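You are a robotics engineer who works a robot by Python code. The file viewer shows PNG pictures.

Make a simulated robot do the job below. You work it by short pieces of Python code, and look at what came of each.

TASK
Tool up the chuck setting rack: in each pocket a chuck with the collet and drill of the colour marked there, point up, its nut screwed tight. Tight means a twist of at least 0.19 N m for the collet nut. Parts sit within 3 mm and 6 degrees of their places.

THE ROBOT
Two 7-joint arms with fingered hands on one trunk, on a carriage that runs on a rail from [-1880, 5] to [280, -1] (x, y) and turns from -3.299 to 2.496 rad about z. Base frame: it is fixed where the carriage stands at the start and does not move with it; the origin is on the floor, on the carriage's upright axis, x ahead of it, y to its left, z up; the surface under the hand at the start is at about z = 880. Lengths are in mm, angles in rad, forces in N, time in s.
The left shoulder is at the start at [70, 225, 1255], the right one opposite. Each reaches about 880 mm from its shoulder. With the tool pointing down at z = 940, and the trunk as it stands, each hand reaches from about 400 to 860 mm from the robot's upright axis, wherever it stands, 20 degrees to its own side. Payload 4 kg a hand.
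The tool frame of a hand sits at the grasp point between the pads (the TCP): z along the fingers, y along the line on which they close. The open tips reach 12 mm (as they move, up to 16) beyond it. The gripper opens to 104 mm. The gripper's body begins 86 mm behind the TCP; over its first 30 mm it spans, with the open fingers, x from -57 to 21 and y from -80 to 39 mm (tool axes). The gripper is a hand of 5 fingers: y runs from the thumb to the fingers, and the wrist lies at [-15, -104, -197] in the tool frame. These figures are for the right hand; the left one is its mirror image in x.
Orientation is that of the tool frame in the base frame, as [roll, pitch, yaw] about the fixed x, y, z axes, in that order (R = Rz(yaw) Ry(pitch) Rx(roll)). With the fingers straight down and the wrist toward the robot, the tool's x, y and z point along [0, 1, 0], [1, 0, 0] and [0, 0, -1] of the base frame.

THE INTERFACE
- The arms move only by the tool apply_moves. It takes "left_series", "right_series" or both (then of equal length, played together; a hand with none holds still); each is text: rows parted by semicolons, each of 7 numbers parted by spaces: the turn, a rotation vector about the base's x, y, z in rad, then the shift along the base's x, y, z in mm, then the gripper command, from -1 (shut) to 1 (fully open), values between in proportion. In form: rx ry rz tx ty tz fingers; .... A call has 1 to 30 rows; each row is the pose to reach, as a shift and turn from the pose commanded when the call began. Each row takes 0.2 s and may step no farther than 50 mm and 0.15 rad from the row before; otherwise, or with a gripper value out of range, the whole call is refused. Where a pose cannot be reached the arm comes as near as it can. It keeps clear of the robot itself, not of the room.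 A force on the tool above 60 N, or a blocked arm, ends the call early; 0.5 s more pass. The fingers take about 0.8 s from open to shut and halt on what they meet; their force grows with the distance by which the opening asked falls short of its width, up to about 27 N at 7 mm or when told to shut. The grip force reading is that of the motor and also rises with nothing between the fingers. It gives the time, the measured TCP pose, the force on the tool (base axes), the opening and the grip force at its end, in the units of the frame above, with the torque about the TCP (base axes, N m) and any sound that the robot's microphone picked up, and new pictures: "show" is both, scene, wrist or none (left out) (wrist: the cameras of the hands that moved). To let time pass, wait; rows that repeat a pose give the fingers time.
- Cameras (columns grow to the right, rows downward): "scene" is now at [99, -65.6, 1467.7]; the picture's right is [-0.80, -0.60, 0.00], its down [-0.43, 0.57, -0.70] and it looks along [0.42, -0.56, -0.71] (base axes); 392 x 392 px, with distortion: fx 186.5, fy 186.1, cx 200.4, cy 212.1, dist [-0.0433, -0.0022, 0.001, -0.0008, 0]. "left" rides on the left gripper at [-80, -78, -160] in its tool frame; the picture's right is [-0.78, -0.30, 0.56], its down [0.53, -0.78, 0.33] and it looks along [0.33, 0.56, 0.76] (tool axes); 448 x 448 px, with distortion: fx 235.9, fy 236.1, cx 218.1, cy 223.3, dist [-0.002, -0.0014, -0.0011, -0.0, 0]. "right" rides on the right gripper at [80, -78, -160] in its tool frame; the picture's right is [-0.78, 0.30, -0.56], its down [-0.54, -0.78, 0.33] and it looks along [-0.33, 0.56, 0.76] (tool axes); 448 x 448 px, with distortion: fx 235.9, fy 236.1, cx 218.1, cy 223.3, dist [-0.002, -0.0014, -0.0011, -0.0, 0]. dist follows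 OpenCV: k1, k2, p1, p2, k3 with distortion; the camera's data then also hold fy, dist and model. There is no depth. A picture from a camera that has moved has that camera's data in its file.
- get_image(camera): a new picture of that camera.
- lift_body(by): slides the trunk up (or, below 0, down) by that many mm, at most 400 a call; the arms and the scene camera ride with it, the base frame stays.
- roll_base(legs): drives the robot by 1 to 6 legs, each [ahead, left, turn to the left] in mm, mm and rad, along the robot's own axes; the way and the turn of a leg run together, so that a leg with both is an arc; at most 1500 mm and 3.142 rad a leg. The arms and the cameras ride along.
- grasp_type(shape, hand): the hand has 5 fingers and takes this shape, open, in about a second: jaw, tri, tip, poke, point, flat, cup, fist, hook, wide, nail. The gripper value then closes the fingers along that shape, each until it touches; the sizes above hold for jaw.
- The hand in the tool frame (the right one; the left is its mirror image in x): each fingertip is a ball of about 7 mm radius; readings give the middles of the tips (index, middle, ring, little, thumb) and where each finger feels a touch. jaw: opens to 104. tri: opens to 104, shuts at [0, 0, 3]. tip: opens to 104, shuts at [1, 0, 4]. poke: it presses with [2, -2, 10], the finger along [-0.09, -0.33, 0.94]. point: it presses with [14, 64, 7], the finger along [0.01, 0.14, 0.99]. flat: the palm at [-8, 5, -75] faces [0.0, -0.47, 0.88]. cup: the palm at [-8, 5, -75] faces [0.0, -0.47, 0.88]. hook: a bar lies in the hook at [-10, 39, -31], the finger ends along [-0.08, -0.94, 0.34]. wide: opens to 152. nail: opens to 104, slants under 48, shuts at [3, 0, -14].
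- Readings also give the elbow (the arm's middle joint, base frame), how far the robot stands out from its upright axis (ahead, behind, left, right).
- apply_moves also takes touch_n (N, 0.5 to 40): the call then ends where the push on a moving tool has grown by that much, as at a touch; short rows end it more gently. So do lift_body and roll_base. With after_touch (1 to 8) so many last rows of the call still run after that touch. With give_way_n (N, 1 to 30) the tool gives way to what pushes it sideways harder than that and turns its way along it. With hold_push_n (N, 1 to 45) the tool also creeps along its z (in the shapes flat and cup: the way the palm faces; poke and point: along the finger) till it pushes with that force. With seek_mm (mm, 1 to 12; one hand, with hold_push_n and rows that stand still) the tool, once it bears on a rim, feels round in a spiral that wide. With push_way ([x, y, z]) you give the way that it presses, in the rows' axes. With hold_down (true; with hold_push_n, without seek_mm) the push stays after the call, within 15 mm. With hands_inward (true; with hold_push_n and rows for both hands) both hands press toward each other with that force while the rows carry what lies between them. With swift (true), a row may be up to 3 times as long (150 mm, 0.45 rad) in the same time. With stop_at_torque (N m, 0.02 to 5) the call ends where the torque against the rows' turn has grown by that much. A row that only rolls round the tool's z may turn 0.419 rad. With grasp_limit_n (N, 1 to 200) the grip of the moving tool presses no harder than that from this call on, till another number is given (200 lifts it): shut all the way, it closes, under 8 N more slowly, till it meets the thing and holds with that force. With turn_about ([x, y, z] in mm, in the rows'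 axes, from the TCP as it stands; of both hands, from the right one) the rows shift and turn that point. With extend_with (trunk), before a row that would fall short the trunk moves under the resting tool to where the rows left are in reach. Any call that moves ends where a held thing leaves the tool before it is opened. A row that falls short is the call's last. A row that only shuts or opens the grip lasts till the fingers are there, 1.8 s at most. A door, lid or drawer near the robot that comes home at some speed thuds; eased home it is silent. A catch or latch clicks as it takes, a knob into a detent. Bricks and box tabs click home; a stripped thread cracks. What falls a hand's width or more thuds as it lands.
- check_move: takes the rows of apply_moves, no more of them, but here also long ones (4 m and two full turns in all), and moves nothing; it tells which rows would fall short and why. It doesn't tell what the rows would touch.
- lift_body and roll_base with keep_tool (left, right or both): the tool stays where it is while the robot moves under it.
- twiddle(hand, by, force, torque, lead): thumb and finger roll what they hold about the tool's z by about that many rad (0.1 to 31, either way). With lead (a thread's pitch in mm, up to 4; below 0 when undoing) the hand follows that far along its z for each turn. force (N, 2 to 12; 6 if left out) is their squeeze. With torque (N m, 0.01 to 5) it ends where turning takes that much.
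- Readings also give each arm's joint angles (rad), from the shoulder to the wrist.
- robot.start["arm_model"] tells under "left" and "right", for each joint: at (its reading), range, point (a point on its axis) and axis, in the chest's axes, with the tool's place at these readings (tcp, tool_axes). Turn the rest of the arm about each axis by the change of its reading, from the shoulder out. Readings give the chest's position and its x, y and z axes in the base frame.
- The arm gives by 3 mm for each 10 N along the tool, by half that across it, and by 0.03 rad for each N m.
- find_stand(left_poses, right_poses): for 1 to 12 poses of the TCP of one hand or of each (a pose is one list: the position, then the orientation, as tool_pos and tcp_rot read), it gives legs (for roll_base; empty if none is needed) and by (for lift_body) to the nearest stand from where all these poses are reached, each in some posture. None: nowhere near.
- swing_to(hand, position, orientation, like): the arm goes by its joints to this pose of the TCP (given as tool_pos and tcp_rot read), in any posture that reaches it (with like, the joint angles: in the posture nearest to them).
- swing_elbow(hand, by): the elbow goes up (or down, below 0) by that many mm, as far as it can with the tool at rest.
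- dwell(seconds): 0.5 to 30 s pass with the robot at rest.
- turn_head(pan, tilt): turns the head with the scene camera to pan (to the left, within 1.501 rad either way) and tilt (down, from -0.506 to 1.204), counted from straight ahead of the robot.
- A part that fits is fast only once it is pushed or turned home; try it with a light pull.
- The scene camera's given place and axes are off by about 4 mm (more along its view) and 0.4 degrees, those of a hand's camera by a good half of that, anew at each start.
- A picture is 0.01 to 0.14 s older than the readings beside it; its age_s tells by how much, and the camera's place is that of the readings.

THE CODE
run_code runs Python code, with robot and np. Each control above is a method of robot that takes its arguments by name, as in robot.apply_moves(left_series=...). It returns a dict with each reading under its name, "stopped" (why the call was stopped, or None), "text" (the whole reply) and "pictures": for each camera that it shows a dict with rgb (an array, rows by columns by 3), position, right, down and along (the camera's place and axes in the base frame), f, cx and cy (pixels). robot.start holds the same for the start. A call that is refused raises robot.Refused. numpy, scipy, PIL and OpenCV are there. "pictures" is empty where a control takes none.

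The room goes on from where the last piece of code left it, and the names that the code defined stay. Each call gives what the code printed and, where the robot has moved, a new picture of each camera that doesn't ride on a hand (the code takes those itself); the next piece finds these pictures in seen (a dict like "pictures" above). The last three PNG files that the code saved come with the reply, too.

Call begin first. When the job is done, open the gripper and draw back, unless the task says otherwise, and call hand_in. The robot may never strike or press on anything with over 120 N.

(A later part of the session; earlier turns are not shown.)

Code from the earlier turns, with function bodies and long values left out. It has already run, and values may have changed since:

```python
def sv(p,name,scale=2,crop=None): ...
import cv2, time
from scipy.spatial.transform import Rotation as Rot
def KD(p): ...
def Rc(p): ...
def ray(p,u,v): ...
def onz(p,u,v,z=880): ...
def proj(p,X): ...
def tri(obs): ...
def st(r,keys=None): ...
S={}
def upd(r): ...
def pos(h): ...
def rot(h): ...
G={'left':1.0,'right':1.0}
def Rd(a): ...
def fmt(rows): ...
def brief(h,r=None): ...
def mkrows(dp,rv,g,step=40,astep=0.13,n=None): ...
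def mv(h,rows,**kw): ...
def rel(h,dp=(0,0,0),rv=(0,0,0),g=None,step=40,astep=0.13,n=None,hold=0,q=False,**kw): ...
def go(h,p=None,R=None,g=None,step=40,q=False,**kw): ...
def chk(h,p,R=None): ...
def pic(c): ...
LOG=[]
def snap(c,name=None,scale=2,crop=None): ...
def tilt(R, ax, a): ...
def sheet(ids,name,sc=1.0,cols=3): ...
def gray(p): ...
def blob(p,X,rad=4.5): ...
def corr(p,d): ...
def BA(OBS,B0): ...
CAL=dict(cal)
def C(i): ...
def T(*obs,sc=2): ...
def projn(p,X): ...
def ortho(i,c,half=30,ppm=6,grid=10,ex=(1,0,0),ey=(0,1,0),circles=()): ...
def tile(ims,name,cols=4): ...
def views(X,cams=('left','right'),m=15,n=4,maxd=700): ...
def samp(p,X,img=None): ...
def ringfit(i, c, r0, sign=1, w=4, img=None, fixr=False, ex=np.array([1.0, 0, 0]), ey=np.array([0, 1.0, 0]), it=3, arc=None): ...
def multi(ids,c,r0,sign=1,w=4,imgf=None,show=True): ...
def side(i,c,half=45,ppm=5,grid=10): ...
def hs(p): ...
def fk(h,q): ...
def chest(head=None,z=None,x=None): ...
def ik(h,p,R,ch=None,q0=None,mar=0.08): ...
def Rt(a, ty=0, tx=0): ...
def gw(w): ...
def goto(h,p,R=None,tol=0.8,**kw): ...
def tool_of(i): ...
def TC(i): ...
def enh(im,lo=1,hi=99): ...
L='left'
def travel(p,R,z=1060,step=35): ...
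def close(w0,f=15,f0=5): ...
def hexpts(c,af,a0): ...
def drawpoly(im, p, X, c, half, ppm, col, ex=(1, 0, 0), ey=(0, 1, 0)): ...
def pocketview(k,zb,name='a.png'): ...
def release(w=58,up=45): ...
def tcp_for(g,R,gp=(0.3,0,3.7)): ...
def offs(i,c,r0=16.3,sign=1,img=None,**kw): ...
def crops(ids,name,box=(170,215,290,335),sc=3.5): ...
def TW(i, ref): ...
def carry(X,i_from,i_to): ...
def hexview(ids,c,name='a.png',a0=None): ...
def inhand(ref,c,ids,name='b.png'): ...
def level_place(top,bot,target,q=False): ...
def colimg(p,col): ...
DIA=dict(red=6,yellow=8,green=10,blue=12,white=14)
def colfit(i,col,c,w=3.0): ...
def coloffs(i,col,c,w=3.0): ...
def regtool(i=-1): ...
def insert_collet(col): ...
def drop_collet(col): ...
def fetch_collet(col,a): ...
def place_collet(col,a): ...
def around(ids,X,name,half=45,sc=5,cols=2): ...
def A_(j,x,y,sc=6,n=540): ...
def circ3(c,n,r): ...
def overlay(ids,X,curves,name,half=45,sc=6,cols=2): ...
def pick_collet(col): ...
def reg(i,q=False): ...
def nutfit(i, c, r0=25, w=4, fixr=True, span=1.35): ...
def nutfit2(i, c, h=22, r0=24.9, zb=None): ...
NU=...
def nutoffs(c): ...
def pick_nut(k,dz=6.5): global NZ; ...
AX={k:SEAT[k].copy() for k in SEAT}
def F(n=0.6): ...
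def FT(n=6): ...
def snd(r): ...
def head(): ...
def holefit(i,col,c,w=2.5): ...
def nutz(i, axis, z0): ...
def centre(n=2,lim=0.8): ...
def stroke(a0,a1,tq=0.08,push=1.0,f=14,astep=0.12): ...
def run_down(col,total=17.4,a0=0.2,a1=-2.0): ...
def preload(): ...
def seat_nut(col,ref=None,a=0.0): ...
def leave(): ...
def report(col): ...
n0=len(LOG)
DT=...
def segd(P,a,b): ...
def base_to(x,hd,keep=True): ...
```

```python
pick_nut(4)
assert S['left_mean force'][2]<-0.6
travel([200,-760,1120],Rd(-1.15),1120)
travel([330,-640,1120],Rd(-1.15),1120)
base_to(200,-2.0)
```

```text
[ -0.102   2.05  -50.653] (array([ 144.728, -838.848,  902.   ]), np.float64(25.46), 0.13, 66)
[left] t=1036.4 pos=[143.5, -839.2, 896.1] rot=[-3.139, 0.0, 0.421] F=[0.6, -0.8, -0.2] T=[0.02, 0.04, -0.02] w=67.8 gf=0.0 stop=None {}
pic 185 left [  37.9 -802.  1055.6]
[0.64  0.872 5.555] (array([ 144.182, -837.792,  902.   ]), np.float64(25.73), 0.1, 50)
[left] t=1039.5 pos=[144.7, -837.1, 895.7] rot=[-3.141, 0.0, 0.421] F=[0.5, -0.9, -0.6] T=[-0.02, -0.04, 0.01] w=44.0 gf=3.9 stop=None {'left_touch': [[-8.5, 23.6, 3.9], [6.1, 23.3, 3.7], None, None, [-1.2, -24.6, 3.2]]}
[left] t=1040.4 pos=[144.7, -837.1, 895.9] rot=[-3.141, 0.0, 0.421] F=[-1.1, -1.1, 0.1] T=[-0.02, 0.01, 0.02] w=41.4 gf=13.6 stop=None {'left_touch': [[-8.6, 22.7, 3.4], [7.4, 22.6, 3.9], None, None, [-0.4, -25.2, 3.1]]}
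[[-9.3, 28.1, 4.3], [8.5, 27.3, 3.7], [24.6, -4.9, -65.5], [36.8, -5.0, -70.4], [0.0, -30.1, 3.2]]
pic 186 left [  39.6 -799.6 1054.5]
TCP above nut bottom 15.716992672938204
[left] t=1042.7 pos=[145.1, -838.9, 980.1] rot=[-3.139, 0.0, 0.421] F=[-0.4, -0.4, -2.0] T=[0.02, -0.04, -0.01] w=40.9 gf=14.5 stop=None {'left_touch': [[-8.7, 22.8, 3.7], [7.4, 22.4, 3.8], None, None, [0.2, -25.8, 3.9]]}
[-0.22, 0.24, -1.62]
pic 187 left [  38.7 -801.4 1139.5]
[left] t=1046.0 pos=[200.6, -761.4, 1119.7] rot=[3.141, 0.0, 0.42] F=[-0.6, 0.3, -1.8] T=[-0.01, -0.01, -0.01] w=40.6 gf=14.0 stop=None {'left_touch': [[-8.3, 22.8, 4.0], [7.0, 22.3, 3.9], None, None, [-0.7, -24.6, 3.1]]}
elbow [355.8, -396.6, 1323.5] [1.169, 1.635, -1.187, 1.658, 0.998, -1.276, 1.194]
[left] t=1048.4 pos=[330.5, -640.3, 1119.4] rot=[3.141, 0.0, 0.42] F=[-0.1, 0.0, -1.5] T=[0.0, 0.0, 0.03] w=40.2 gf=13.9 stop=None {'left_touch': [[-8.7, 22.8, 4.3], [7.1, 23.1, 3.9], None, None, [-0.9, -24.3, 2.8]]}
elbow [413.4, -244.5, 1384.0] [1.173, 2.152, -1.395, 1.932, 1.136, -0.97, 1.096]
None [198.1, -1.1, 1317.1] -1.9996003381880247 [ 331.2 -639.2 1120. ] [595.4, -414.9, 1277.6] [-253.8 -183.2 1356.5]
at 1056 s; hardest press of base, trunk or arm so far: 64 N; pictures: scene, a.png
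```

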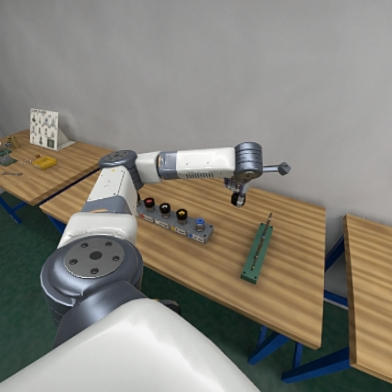

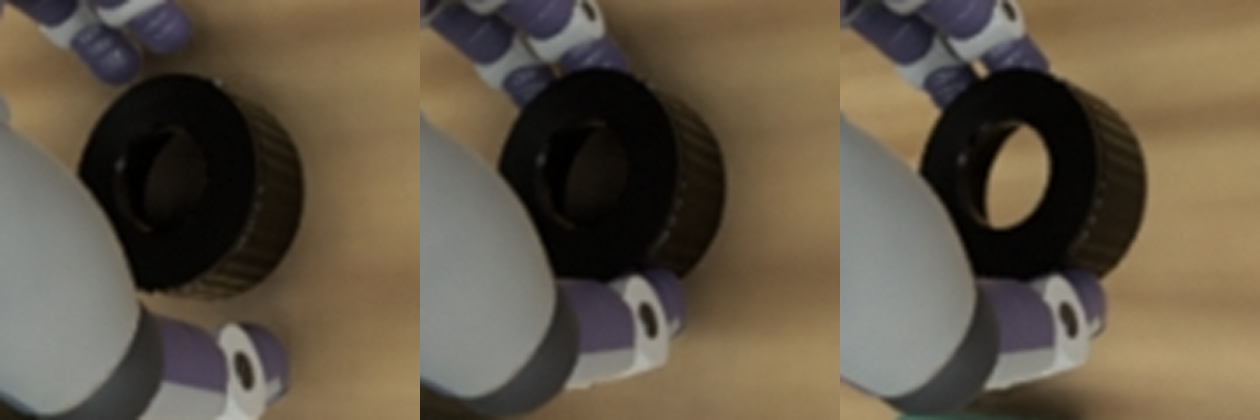

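```python
travel([450,-620,1060],Rd(-0.8),1120)
seat_nut('blue',None,-0.4)
n0=len(LOG)
r=run_down('blue',a0=-0.4,a1=-2.6)
crops([n0-1,n0,-1],'a.png')
```

```text
[left] t=1058.6 pos=[449.6, -620.2, 1061.5] rot=[3.135, 0.001, 0.771] F=[0.6, 0.5, -1.0] T=[-0.01, -0.01, 0.02] w=40.4 gf=13.7 stop=None {'left_touch': [[-8.4, 23.6, 3.7], [5.9, 23.2, 3.9], None, None, [-0.3, -23.7, 3.2]]}
elbow [648.7, -354.7, 1292.3] [1.054, 1.421, -1.197, 2.035, 0.81, -1.641, 1.813]
[left] t=1060.7 pos=[466.0, -614.3, 995.5] rot=[-3.141, 0.0, 1.169] F=[0.2, -0.1, -1.5] T=[-0.01, 0.01, -0.02] w=41.2 gf=14.2 stop=None {'left_touch': [[-8.1, 22.5, 4.8], [6.8, 22.0, 3.1], None, None, [-0.1, -25.0, 2.7]]}
elbow [629.9, -377.3, 1264.9] [0.969, 1.302, -1.257, 1.878, 0.815, -1.74, 2.185]
pic 188 left [ 361.5 -659.8 1154.2]
reg 188 ['p1', 'p2', 'p3', 'p4', 'r1', 'r3', 'r4'] [ 1.091 -1.259 -0.669] 1.61
[  2.078  -0.278 -32.485]
nut bottom 956.1830073270618 [ 0.76  0.34 -0.05]
[ 0.48 -0.13  4.23] 955.7830073270618
pic 189 left [ 364.1 -659.2 1130.7]
(array([ 466.723, -617.856,  970.   ]), 7.4, 0.31, 33) [979.7, 979.07]
None []
pic 190 left [ 493.5 -508.3 1128.8]
blue turned 2.2 hole [ 466.918 -617.073] 44 nut top [978.1, 977.3] [978.65, 978.35] tcp [ 468.7 -615.8  971.6] [ 1.37 -2.63  2.66] [0.05, -0.04, 0.03] elbow [673.1, -312.4, 1316.7]
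None [] [0.37 0.34 3.43]
pic 191 left [ 494.2 -507.  1127.9]
blue turned 4.39 hole [ 467.055 -616.588] 48 nut top [977.85, 976.85] [977.9, 977.05] tcp [ 468.5 -615.8  969.3] [ 0.02 -3.81  2.01] [-0.01, 0.03, 0.02] elbow [677.0, -312.3, 1313.3]
None [] [0.14 0.87 3.66]
pic 192 left [ 493.5 -506.7 1125.9]
blue turned 6.58 hole [ 467.01  -616.284] 45 nut top [977.2, 977.1] [976.92, 976.52] tcp [ 469.  -617.1  969.7] [ 1.18 -3.71  1.85] [-0.04, -0.04, -0.03] elbow [676.0, -311.9, 1315.8]
None [] [ 0.38 -1.16  2.65]
pic 193 left [ 494.  -507.2 1125.9]
blue turned 8.77 hole [ 467.18  -616.861] 47 nut top [976.77, 976.07] [977.05, 976.6] tcp [ 468.8 -616.   968.1] [ 0.95 -2.09  2.44] [-0.01, -0.03, 0.04] elbow [677.2, -310.5, 1313.5]
None [] [ 0.88 -0.85  2.36]
pic 194 left [ 493.  -507.7 1126.5]
blue turned 10.95 hole [ 467.15  -616.541] 53 nut top [976.3, 975.82] [976.3, 975.72] tcp [ 467.4 -615.6  968. ] [-0.62 -2.51  1.73] [-0.03, 0.05, 0.02] elbow [678.3, -314.9, 1316.2]
None [] [ 0.72 -0.06  1.6 ]
pic 195 left [ 493.7 -507.  1124.3]
blue turned 13.14 hole [ 467.448 -616.473] 53 nut top [975.8, 975.0] [975.6, 974.8] tcp [ 469.1 -616.6  967.3] [-0.62 -4.08  1.88] [0.03, -0.01, 0.0] elbow [676.8, -312.1, 1315.9]
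None [] [-0.21 -0.01  2.01]
pic 196 left [ 492.6 -507.7 1124.2]
blue turned 15.34 hole [ 467.355 -616.787] 54 nut top [975.2, 974.62] [975.37, 974.95] tcp [ 469.1 -616.9  966.4] [ 0.61 -2.9   2.11] [0.01, 0.03, 0.05] elbow [676.3, -314.6, 1313.8]
None [] [1.19 0.14 0.06]
pic 197 left [ 494.4 -506.6 1124.1]
blue turned 17.39 hole [ 467.178 -616.396] 59 nut top [974.95, 973.52] [974.77, 973.15] tcp [ 469.6 -616.5  965.9] [ 0.2  -3.88  0.53] [0.0, 0.02, -0.01] elbow [674.0, -313.5, 1313.2]
at 1176 s; hardest press of base, trunk or arm so far: 64 N; pictures: scene, a.png
```

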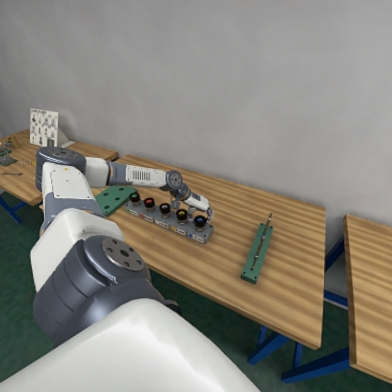

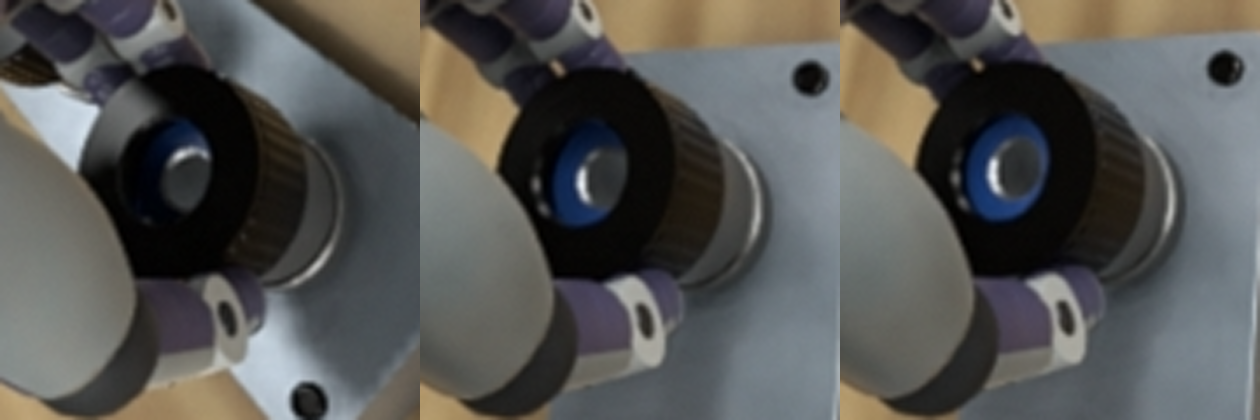

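```python
leave()
travel([380,-600,1100],Rd(-1.5),1100)
upd(robot.grasp_type(shape='tip',hand=L)); G[L]=1
rel(L,g=gw(36),hold=1,q=True); print(S['left_fingertips'])
snap(L); reg(-1)
for i in (156,157,158,170,171,184,185,109,110,89,90): reg(i,True)
ims=[]
for i in (89,90,109,-1):
    ims.append(ortho(i,[207,-637,975],140,2.5,0,ex=(0,-1,0),ey=(0,0,1)))
    for k,t in DT.items():
        u=int((-t[1]-637+140)*2.5); v=int((975+140-t[2])*2.5); cv2.circle(ims[-1],(u,v),2,(255,0,255),-1); cv2.circle(ims[-1],(u,int((975+140-912)*2.5)),2,(255,0,255),-1)
tile(ims,'a.png',2); sv(LOG[-1],'b.png')
```

```text
[left] t=1184.8 pos=[380.1, -599.0, 1099.5] rot=[-3.138, 0.0, 0.067] F=[-0.3, 0.0, -0.3] T=[-0.02, -0.02, 0.01] w=69.6 gf=0.1 stop=None {}
elbow [664.8, -334.5, 1292.1] [0.614, 1.471, -0.642, 2.189, 0.888, -1.356, 1.23]
[[-1.3, 24.9, 4.2], [9.3, -4.4, -49.0], [24.5, -6.8, -56.7], [36.9, -8.0, -61.6], [0.0, -26.0, 3.6]]
pic 198 left [ 293.5 -529.8 1259.2]
reg 198 ['r3', 'r4', 's3', 's4'] [-0.419 -0.174 -0.66 ] 0.76
at 1188 s; hardest press of base, trunk or arm so far: 64 N; pictures: scene, a.png, b.png
```

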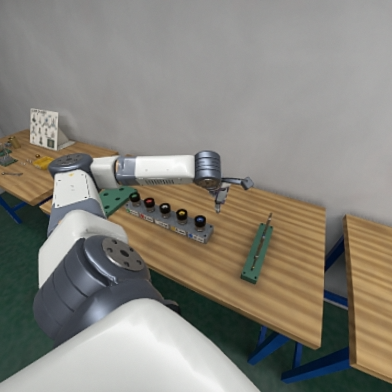

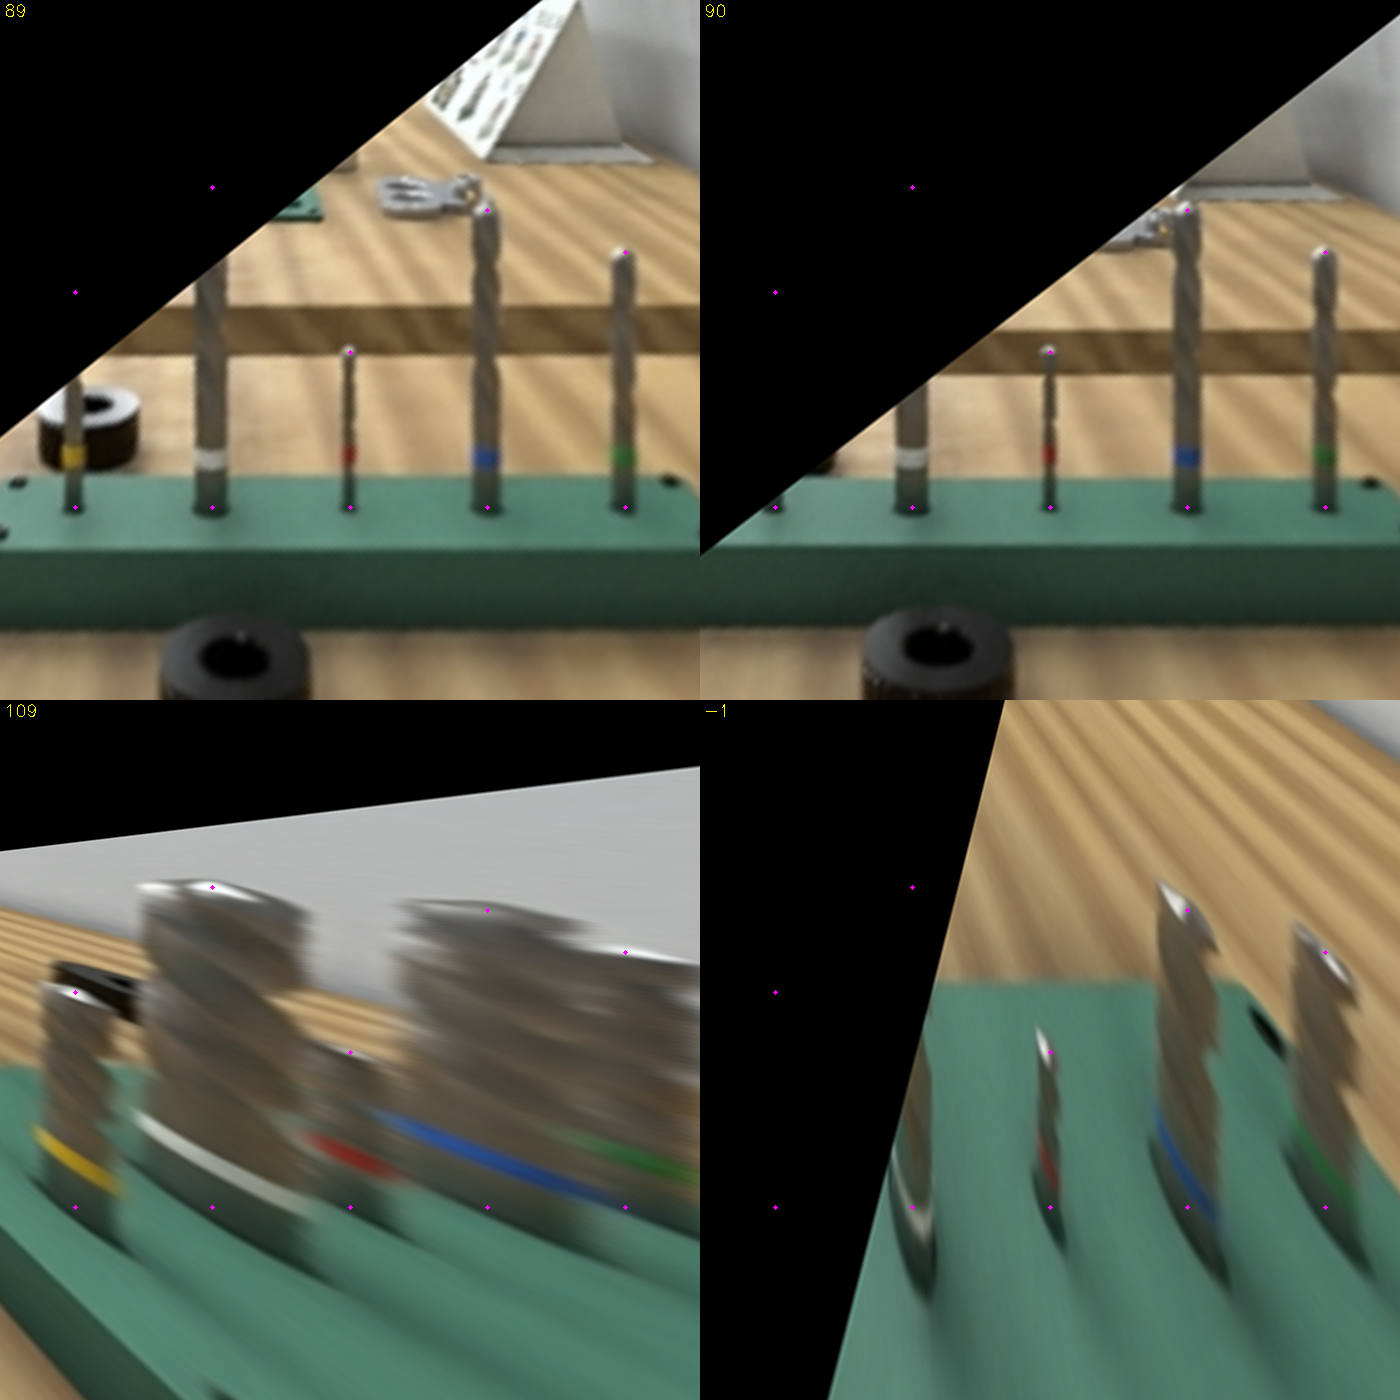

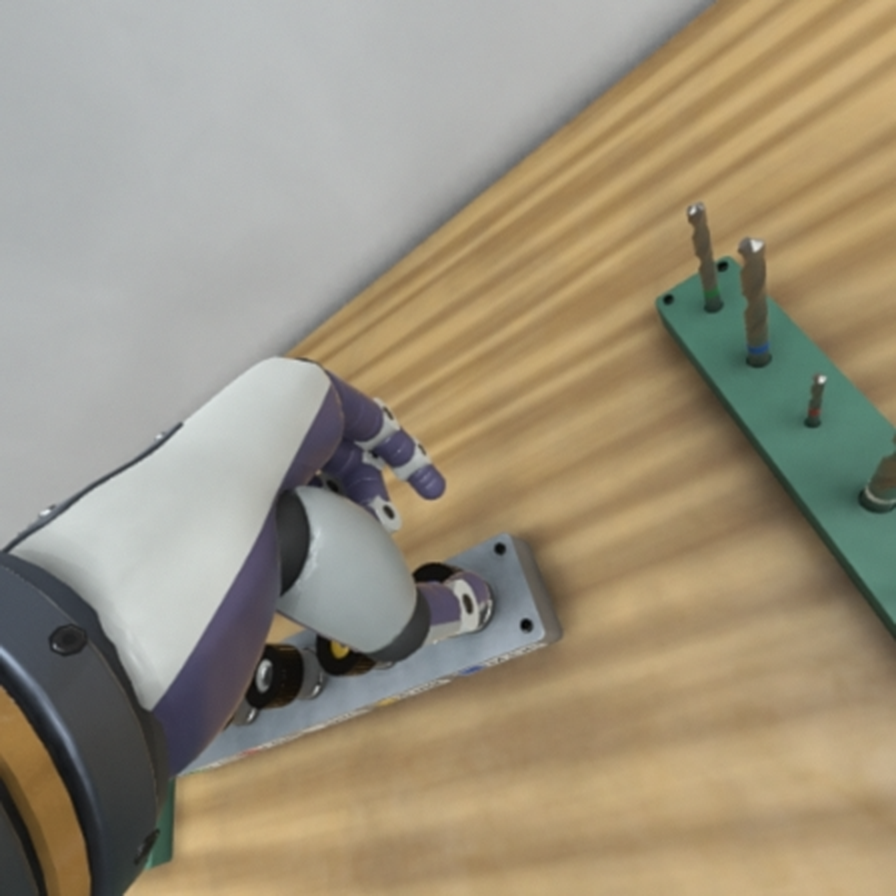

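```python
DT={k:np.array([207.0,-526.6-55*j,z]) for j,(k,z) in enumerate([('yellow',998.),('white',1040.),('red',974.),('blue',1031.),('green',1014.)])}
def drill_lines(col,top=None,bot=None):
    top=DT[col] if top is None else top; bot=np.array([top[0],top[1],912]) if bot is None else bot
    n=(top-bot)/np.linalg.norm(top-bot); r=DIA[col]/2
    return [circ3(top-n*r*0.6,n,r),circ3(bot,n,r),np.array([top,bot])]
def hover_drill(col,a=-1.57):
    travel(DT[col]+[0,0,22],Rd(a),1090)
    snap(L); reg(-1); tp=regtool(); print('tool',tp,'off',DT[col]-tp)
    overlay([-1],DT[col]+[0,0,-40],drill_lines(col),'a.png',50,8,1)
    return DT[col]-tp
d=hover_drill('white')
```

```text
[left] t=1190.2 pos=[207.5, -581.1, 1062.1] rot=[3.141, 0.0, 0.002] F=[-0.6, -0.2, 0.7] T=[-0.01, 0.01, 0.01] w=37.8 gf=0.0 stop=None {}
elbow [524.9, -424.4, 1168.5] [0.827, 0.867, -0.869, 2.122, 0.562, -1.751, 1.306]
pic 199 left [ 126.5 -503.9 1220.9]
reg 199 ['r4', 's1', 's2', 's3', 's4'] [-1.202 -0.765 -0.204] 0.77
tool [ 206.557 -581.856 1061.733] off [  0.443   0.256 -21.733]
at 1190 s; hardest press of base, trunk or arm so far: 64 N; pictures: scene, a.png
```

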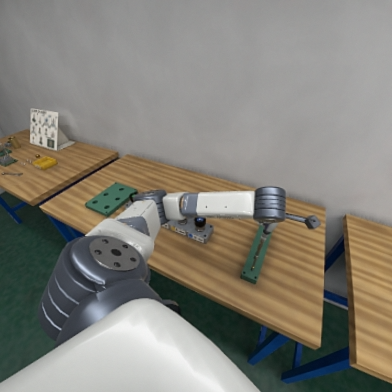

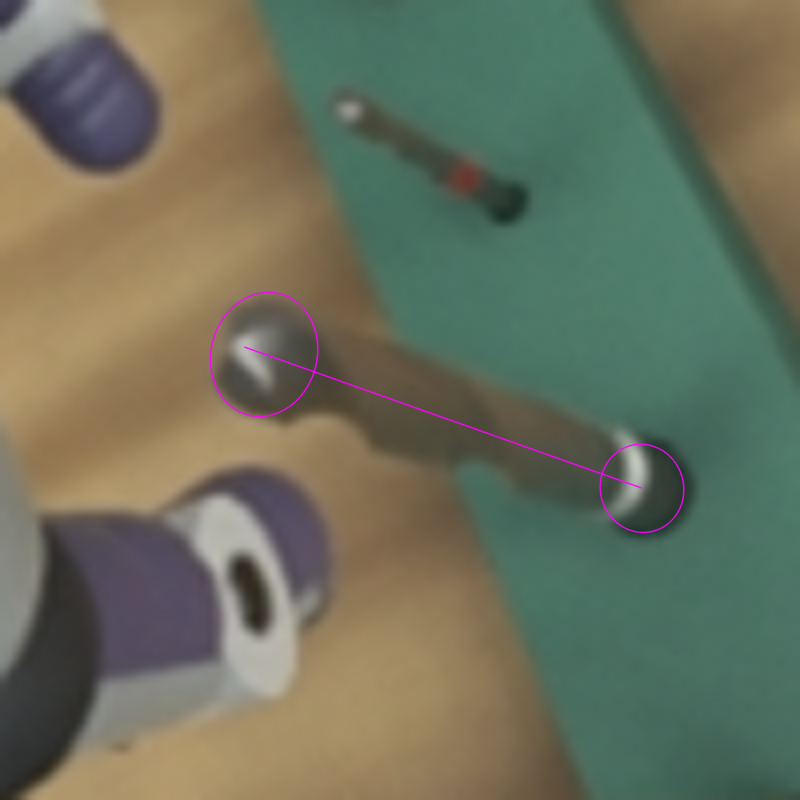

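```python
def grab_drill(col,d,depth=18,f=12):
    off=rot(L).apply([-0.4,0,0])
    r=rel(L,[d[0]-off[0],d[1]-off[1],d[2]-depth],step=10,touch_n=2.5,q=True); assert r['stopped'] is None,r['stopped']
    snap(L); reg(-1); e_=DT[col]-regtool()-off; print('off',e_)
    if np.linalg.norm(e_[:2])>0.8: rel(L,[e_[0],e_[1],0],q=True)
    rel(L,g=gw(DIA[col]+8),hold=1,q=True)
    rel(L,g=-1,hold=3,grasp_limit_n=3); rel(L,g=-1,hold=2,grasp_limit_n=f); print(S['left_fingertips'],S['left_mean force'])
    snap(L); reg(-1); global iD,zD; iD=len(LOG)-1; zD=regtool()[2]; print('tcp',regtool())
def lift_drill():
    r=rel(L,[0,0,12],step=3,hold=2); print(S['left_mean force'])
    r=rel(L,[0,0,33],step=5,hold=3); print(S['left_mean force'],S['left_fingertips'])
    snap(L); reg(-1)
    crops([iD-1,iD,-1],'a.png',(190,230,310,350))
grab_drill('white',d)
lift_drill()
```

```text
pic 200 left [ 127.2 -503.5 1181.7]
reg 200 ['r4', 's1', 's2', 's3', 's4'] [-1.237 -0.246 -0.42 ] 0.78
off [ 0.    -0.907 17.699]
[left] t=1195.7 pos=[207.9, -582.0, 1022.7] rot=[3.141, 0.0, 0.004] F=[-0.5, 0.0, 0.6] T=[-0.04, -0.01, 0.01] w=7.4 gf=3.0 stop=None {'left_touch': [[-0.3, 5.6, 4.4], None, None, None, [0.5, -7.9, 2.7]]}
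[left] t=1196.7 pos=[207.8, -582.2, 1022.7] rot=[3.141, 0.0, 0.004] F=[-0.1, -0.9, -0.1] T=[-0.04, -0.01, 0.0] w=5.2 gf=11.8 stop=None {'left_touch': [[-0.6, 7.1, 5.0], None, None, None, [0.4, -7.0, 2.9]]}
[[-1.2, 11.9, 4.9], [8.9, -3.2, -57.9], [24.6, -5.2, -65.0], [37.3, -4.6, -69.7], [-0.4, -11.6, 3.0]] [-0.06, -0.14, 0.51]
pic 201 left [ 127.2 -503.7 1180.8]
reg 201 ['r4', 's1', 's2', 's3', 's4'] [-1.193 -0.953  0.035] 0.62
tcp [ 207.23  -581.975 1021.923]
[left] t=1198.1 pos=[208.5, -581.2, 1034.4] rot=[3.141, 0.0, 0.002] F=[0.5, -0.8, -1.3] T=[-0.04, -0.02, 0.0] w=5.4 gf=12.2 stop=None {'left_touch': [[-1.5, 7.1, 4.6], None, None, None, [0.5, -6.9, 3.3]]}
[-0.07, -0.11, -1.31]
[left] t=1200.3 pos=[208.5, -581.0, 1067.9] rot=[3.141, 0.0, 0.002] F=[-0.1, -0.3, -1.1] T=[0.0, 0.02, 0.0] w=5.9 gf=12.1 stop=None {'left_touch': [[-1.0, 6.4, 4.6], None, None, None, [0.0, -7.0, 2.6]]}
[0.29, -0.17, -1.72] [[-3.8, 11.5, 4.7], [8.9, -3.0, -58.3], [26.0, -4.5, -65.2], [37.3, -4.6, -69.7], [-1.4, -12.3, 2.8]]
pic 202 left [ 126.8 -503.9 1226.4]
reg 202 ['r4', 's1', 's2', 's3', 's4'] [-0.756 -0.801 -0.569] 0.77
at 1200 s; hardest press of base, trunk or arm so far: 64 N; pictures: scene, a.png
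```

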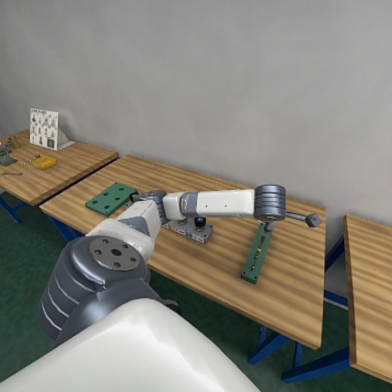

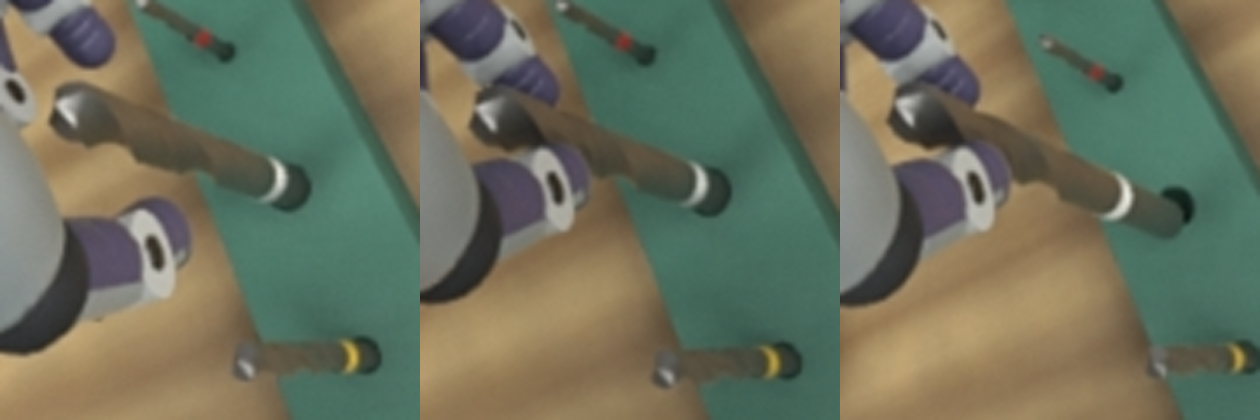

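```python
def bandview(col,ids,name='b.png'):
    zt=zD-DT[col][2]; zb=zD-932.5; r=DIA[col]/2; ims=[]
    for z,rr in ((zt+0.6*r,r),(zb,r),(zD-890,r)):
        for i in ids: ims.append(ortho(TC(i),[0,0,z],16,12,5,ex=(1,0,0),ey=(0,-1,0),circles=(rr,)))
    tile(ims,name,len(ids))
bandview('white',[iD-1,iD,-1])
```

```text
at 1200 s; hardest press of base, trunk or arm so far: 64 N; pictures: b.png
```

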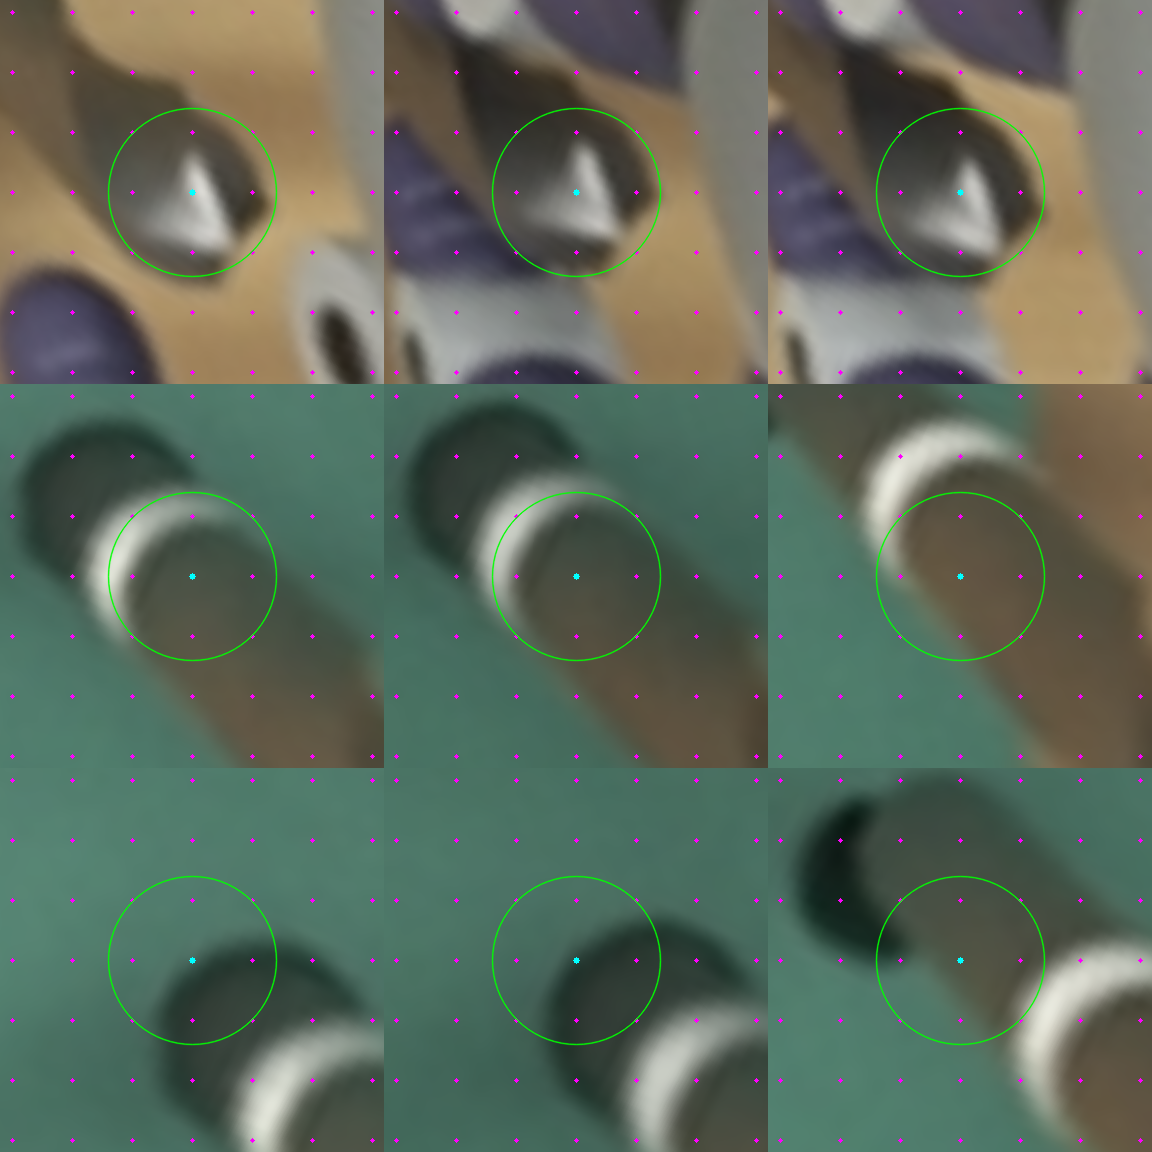

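```python
def bandimg(p,col):
    if col=='white': return hs(p)[...,0]
    return colimg(p,col) if col!='yellow' else (hs(p)[...,2]-128)*2
def bandfit(i,col,c0):
    # centre of the colour band (tool frame), from the ridge of its near arc
    p=C(TC(i)); g=bandimg(LOG[i],col); c=np.array(c0,float); r=DIA[col]/2
    d=p['position']-c; a=np.arctan2(d[1],d[0]); th=np.linspace(a-1.25,a+1.25,25); D=np.c_[np.cos(th),np.sin(th),0*th]
    best=None
    for st,w in ((0.5,10),(0.1,0.8)):
        gx,gy=np.meshgrid(np.arange(-w,w+.01,st),np.arange(-w,w+.01,st)); O=np.c_[gx.ravel(),gy.ravel(),0*gx.ravel()]
        sc_=samp(p,c+O[:,None,:]+r*D[None],g).mean(1)
        if col=='white': sc_=sc_-0.5*(samp(p,c+O[:,None,:]+r*D[None]+[0,0,8],g).mean(1)+samp(p,c+O[:,None,:]+r*D[None]-[0,0,8],g).mean(1))
        c=c+O[sc_.argmax()]
    return c
def drill_pose(i,col,Lb=886.5):
    zb=zD-932.5
    b=bandfit(i,col,[0,0,zb])-BREF
    g=np.array([GP[0],GP[1],3.8]); n=(b-g)/np.linalg.norm(b-g)
    return g,n,g+n*((zD-Lb)-3.8)
b0=bandfit(iD-1,'white',[0,0,zD-932.5]); b1=bandfit(iD,'white',[0,0,zD-932.5]); print(b0,b1)
t_=rot(L).inv().apply(DT['white']-regtool(iD)); print(t_)
BREF=np.r_[b1[:2]-t_[:2],0]; print('BREF',BREF); BREF=BREF*0.5; GP=np.array([0.1,-0.6])
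print(drill_pose(-1,'white'))
def level_target(col,a,zb,i=-1):
    g,n,bot=drill_pose(i,col); R0=Rd(a); nw=R0.apply(n); R=Rot.from_rotvec(np.cross(nw,[0,0,-1.]))*R0
    return np.r_[AX[col][:2],zb]-R.apply(bot),R
p_,R_=level_target('white',-1.57,990); print(p_,R_.as_euler('xyz'))
travel(p_,R_,1150,step=25)
snap(L,'a.png'); reg(-1); print(drill_pose(-1,'white'))
```

```text
[-0.2    1.    89.423] [ 0.1   -0.4   89.423]
[ -0.229  -0.365 -18.078]
BREF [ 0.329 -0.035  0.   ]
(array([ 0.1, -0.6,  3.8]), array([ 0.   , -0.044,  0.999]), array([  0.155,  -6.409, 135.294]))
[ 648.002 -617.234 1125.446] [3.097 0.    0.001]
[left] t=1206.6 pos=[647.1, -616.8, 1124.2] rot=[3.093, 0.003, -0.002] F=[-0.5, -0.5, -1.0] T=[0.04, -0.01, -0.04] w=5.1 gf=12.1 stop=None {'left_touch': [[-5.4, 5.1, 4.7], None, None, None, [-3.4, -8.0, 3.4]]}
elbow [702.2, -197.2, 1415.3] [0.852, 2.035, -1.187, 1.763, 1.621, -0.572, 0.311]
pic 203 left [ 569.5 -532.6 1281.4]
reg 203 ['p1', 'p3', 'r2'] [-0.527  0.118 -0.223] 0.68
(array([ 0.1, -0.6,  3.8]), array([-0.105, -0.055,  0.993]), array([-13.735,  -7.899, 134.49 ]))
at 1207 s; hardest press of base, trunk or arm so far: 64 N; pictures: scene, a.png
```

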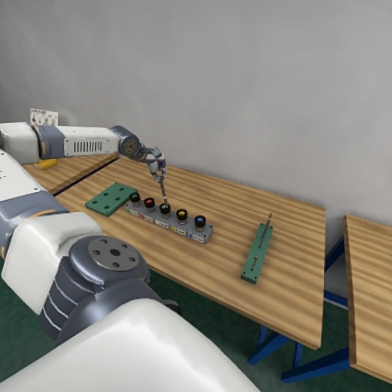

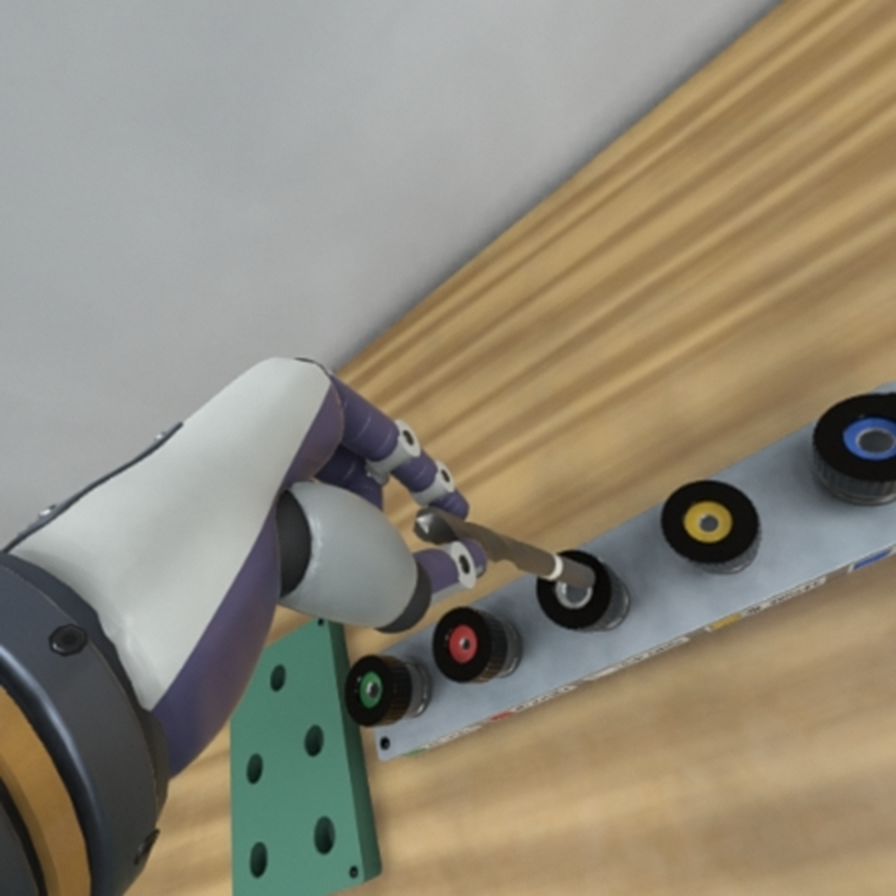

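```python
print(S['left_fingertips'])
def bandview(col,ids,name='b.png',half=20,ppm=10):
    zt=zD-DT[col][2]; zb=zD-932.5; r=DIA[col]/2; ims=[]
    for z,rr in ((zt+0.6*r,r),(zb,r),(zD-886.5,r)):
        for i in ids: ims.append(ortho(TC(i),[0,0,z],half,ppm,5,ex=(1,0,0),ey=(0,-1,0),circles=(rr,)))
    tile(ims,name,len(ids))
bandview('white',[iD,-2,-1],half=25,ppm=8)
```

```text
[[-5.8, 8.5, 5.5], [8.9, -3.0, -58.3], [26.0, -4.5, -65.2], [37.3, -4.6, -69.7], [-3.5, -13.5, 2.6]]
at 1207 s; hardest press of base, trunk or arm so far: 64 N; pictures: b.png
```

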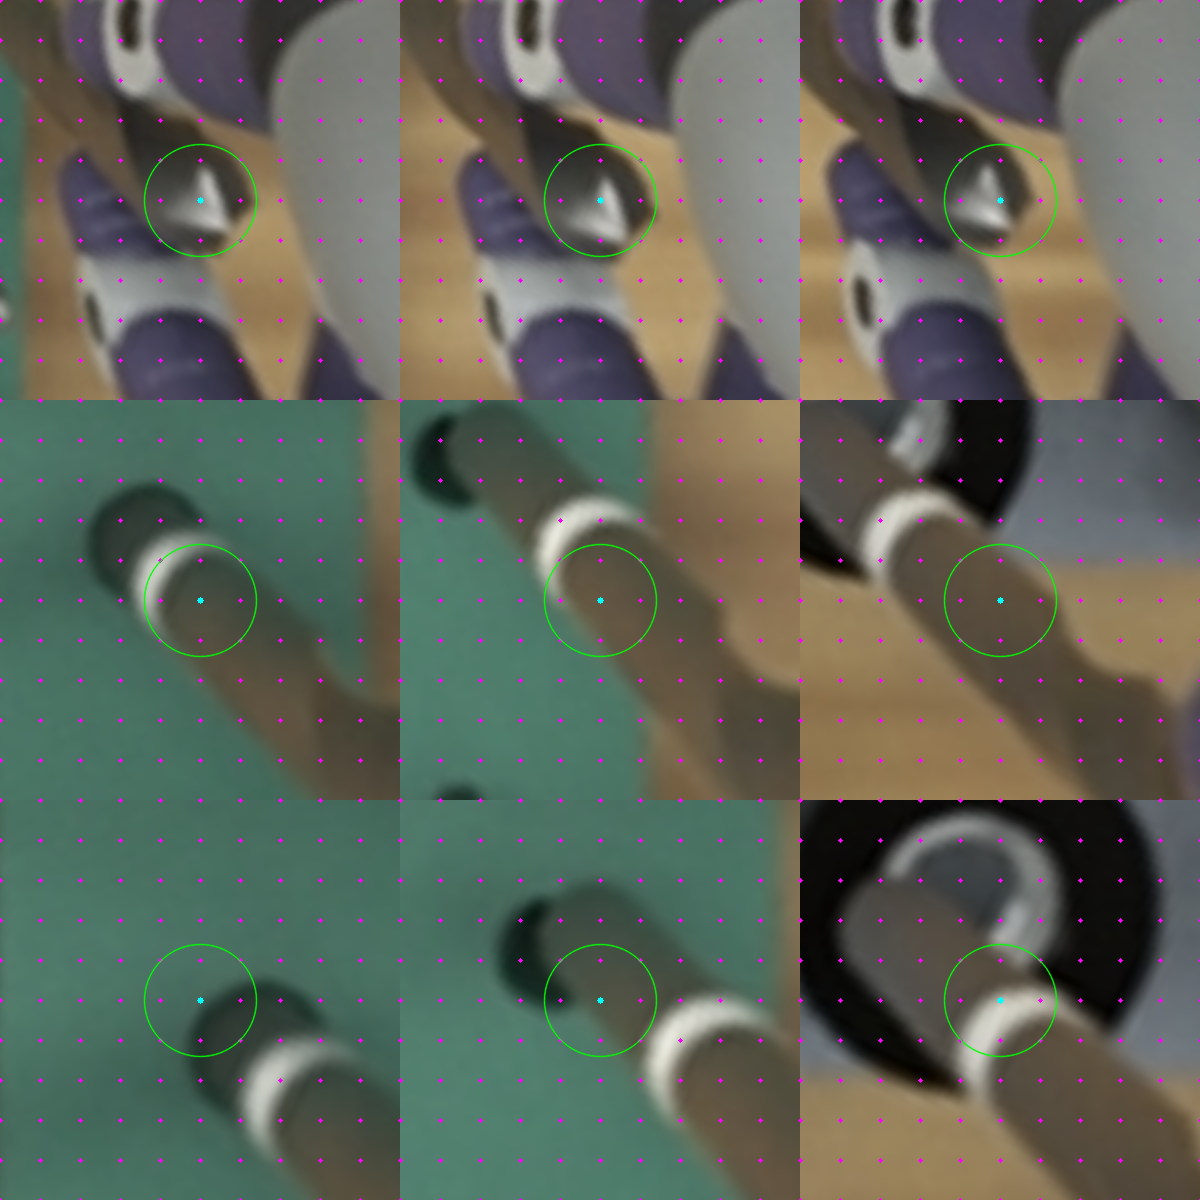

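```python
def cam_tool(i=-1):
    p=LOG[i]; q=C(i); q0=corr(p,CAL[p['cam']]); tp,tR=tool_of(i); dR=Rc(q)@Rc(q0).T
    return regtool(i),Rot.from_matrix(dR@tR)
def drill_pose(i,col,Lb=886.5):
    zb=zD-932.5; b=bandfit(i,col,[BL[0],BL[1],zb]); BL[:]=b[:2]
    ft=np.array(S['left_fingertips']); g=(ft[0]+ft[4])/2; g=np.array([g[0]*0.7,g[1]*0.7,3.8])
    n=(b-g)/np.linalg.norm(b-g)
    return g,n,g+n*((zD-Lb)-3.8)
BL=np.array([-9.,-6.])
def axis_of(i,col):
    o=nutfit2(i,np.r_[AX[col][:2],974.6]); return o
def align_drill(col,zb,level=True,tgt=None):
    g,n,bot=drill_pose(-1,col); tp,tR=cam_tool(); nw=tR.apply(n); bw=tp+tR.apply(bot)
    rv=np.cross(nw,[0,0,-1.]) if level else np.zeros(3)
    b2=tp+Rot.from_rotvec(rv).apply(bw-tp)
    t=np.r_[(AX[col] if tgt is None else tgt)[:2],zb]
    print('pinch',g,'bottom tool',bot,'bottom',bw,'lean deg',np.degrees(np.cross(nw,[0,0,-1.])),'shift',t-b2)
    return t-b2,rv
dp,rv=align_drill('white',981)
rel(L,dp,rv,n=3,grasp_limit_n=8)
snap(L); reg(-1); print(axis_of(-1,'white'))
dp,rv=align_drill('white',972)
def holeview(col,zb,name='a.png',ids=(-1,)):
    ims=[]
    for i in ids:
        c=np.r_[AX[col][:2],zb]; im=ortho(i,c,30,9,0,circles=(DIA[col]/2,))
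        drawpoly(im,C(i),circ3(np.r_[AX[col][:2],970],np.array([0,0,1.]),DIA[col]/2+1.4),c,30,9,(255,0,255))
        drawpoly(im,C(i),circ3(np.r_[AX[col][:2],974.3],np.array([0,0,1.]),25),c,30,9,(255,0,255)); ims.append(im)
    tile(ims,name,len(ims))
holeview('white',981)
```

```text
pinch [-3.255 -1.75   3.8  ] bottom tool [-11.601  -7.192 135.045] bottom [ 637.076 -616.796  990.56 ] lean deg [ 0.409 -3.931  0.   ] shift [ 1.728 -0.972 -9.042]
[left] t=1207.5 pos=[649.7, -618.6, 1117.9] rot=[3.107, -0.063, -0.001] F=[0.0, 0.4, -2.4] T=[-0.01, -0.01, -0.01] w=4.3 gf=8.8 stop=None {'left_touch': [[-1.3, 6.1, 4.8], None, None, None, [-3.8, -7.7, 3.6]]}
pic 204 left [ 558.8 -534.9 1268.1]
reg 204 ['p3', 'r2'] [ 0.113 -0.449  0.177] 0.69
(array([ 647.94 , -616.807,  974.6  ]), np.float64(25.23), 0.18, 51)
pinch [-2.31 -0.91  3.8 ] bottom tool [ -3.985   0.028 135.409] bottom [ 654.009 -622.652  982.065] lean deg [2.369 2.807 0.   ] shift [ 0.726  0.252 -9.936]
at 1208 s; hardest press of base, trunk or arm so far: 64 N; pictures: scene, a.png
```

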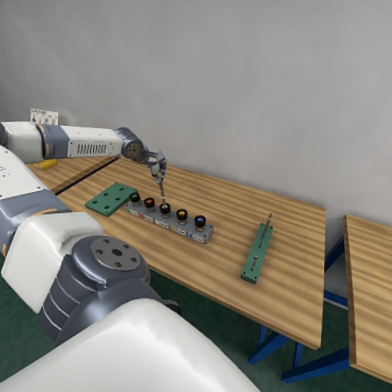

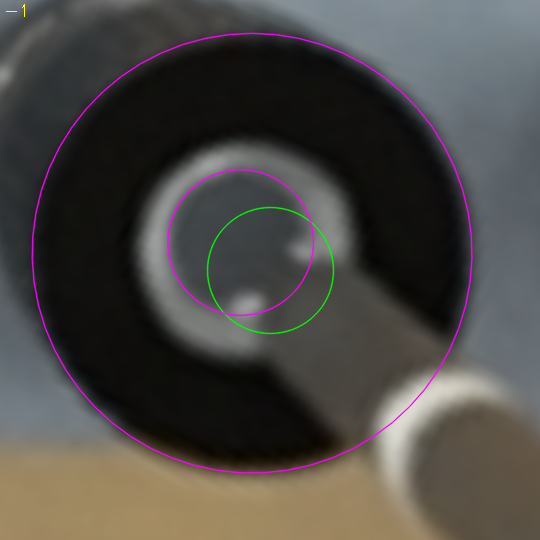

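```python
rel(L,dp+[0,0,7],rv,n=3)
snap(L); reg(-1); o=axis_of(-1,'white'); print(o,S['left_fingertips'])
dp,rv=align_drill('white',978,tgt=o[0])
holeview('white',979)
```

```text
[left] t=1209.1 pos=[650.9, -616.5, 1114.6] rot=[3.141, -0.018, 0.0] F=[0.3, 0.2, -1.2] T=[0.0, 0.03, 0.02] w=4.8 gf=7.8 stop=None {'left_touch': [[0.1, 5.8, 4.7], None, None, None, [0.1, -8.4, 3.8]]}
pic 205 left [ 567.8 -540.2 1272.1]
reg 205 ['p3', 'r2'] [-0.496 -0.138 -0.187] 0.71
(array([ 648.71 , -616.614,  974.6  ]), np.float64(25.1), 0.29, 42) [[-0.5, 10.0, 4.5], [8.9, -3.0, -58.3], [26.0, -4.5, -65.2], [37.3, -4.6, -69.7], [-1.4, -14.5, 4.4]]
pinch [-0.665 -1.575  3.8  ] bottom tool [  2.354   1.613 135.349] bottom [ 655.908 -619.171  979.074] lean deg [1.366 2.306 0.   ] shift [-1.752 -0.67  -0.995]
at 1209 s; hardest press of base, trunk or arm so far: 64 N; pictures: scene, a.png
```

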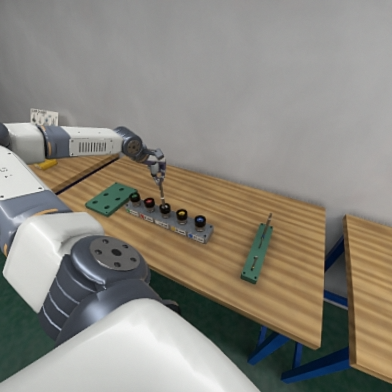

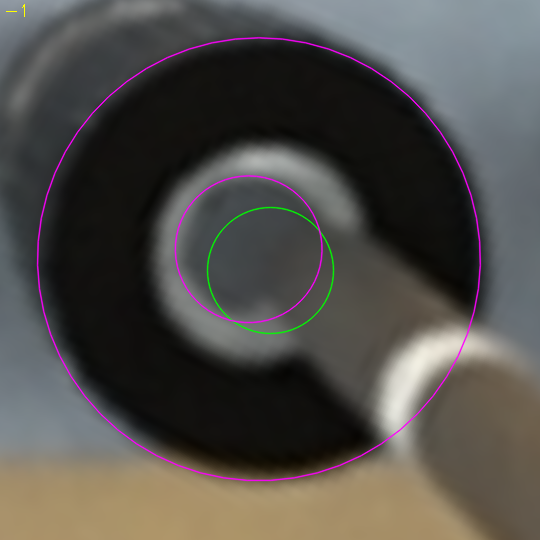

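```python
for k in range(5):
    upd(robot.dwell(seconds=0.6)); p=pic(L); p['cam']=L; LOG.append(p)
    g,n,bot=drill_pose(-1,'white'); print(S['t'],g,bot,S['left_fingertips'][0],S['left_fingertips'][4],S['left_grasp_force'])
crops([-5,-3,-1],'a.png',(190,230,310,350))
```

```text
1209.7 [-0.665 -1.575  3.8  ] [  2.2     2.074 135.341] [-0.5, 10.0, 4.5] [-1.4, -14.5, 4.4] 8.0
1210.3 [-0.665 -1.575  3.8  ] [  2.354   2.074 135.337] [-0.5, 10.0, 4.5] [-1.4, -14.5, 4.4] 8.3
1210.9 [ 0.28 -1.05  3.8 ] [  2.309   1.178 135.388] [-0.5, 10.0, 4.5] [1.3, -13.0, 3.1] 7.9
1211.5 [ 0.28 -1.05  3.8 ] [  2.309   1.332 135.386] [-0.5, 10.0, 4.5] [1.3, -13.0, 3.1] 8.1
1212.1 [-0.035 -1.12   3.8  ] [  2.478   0.909 135.383] [-1.4, 9.8, 4.9] [1.3, -13.0, 3.1] 7.7
at 1212 s; hardest press of base, trunk or arm so far: 64 N; pictures: scene, a.png
```

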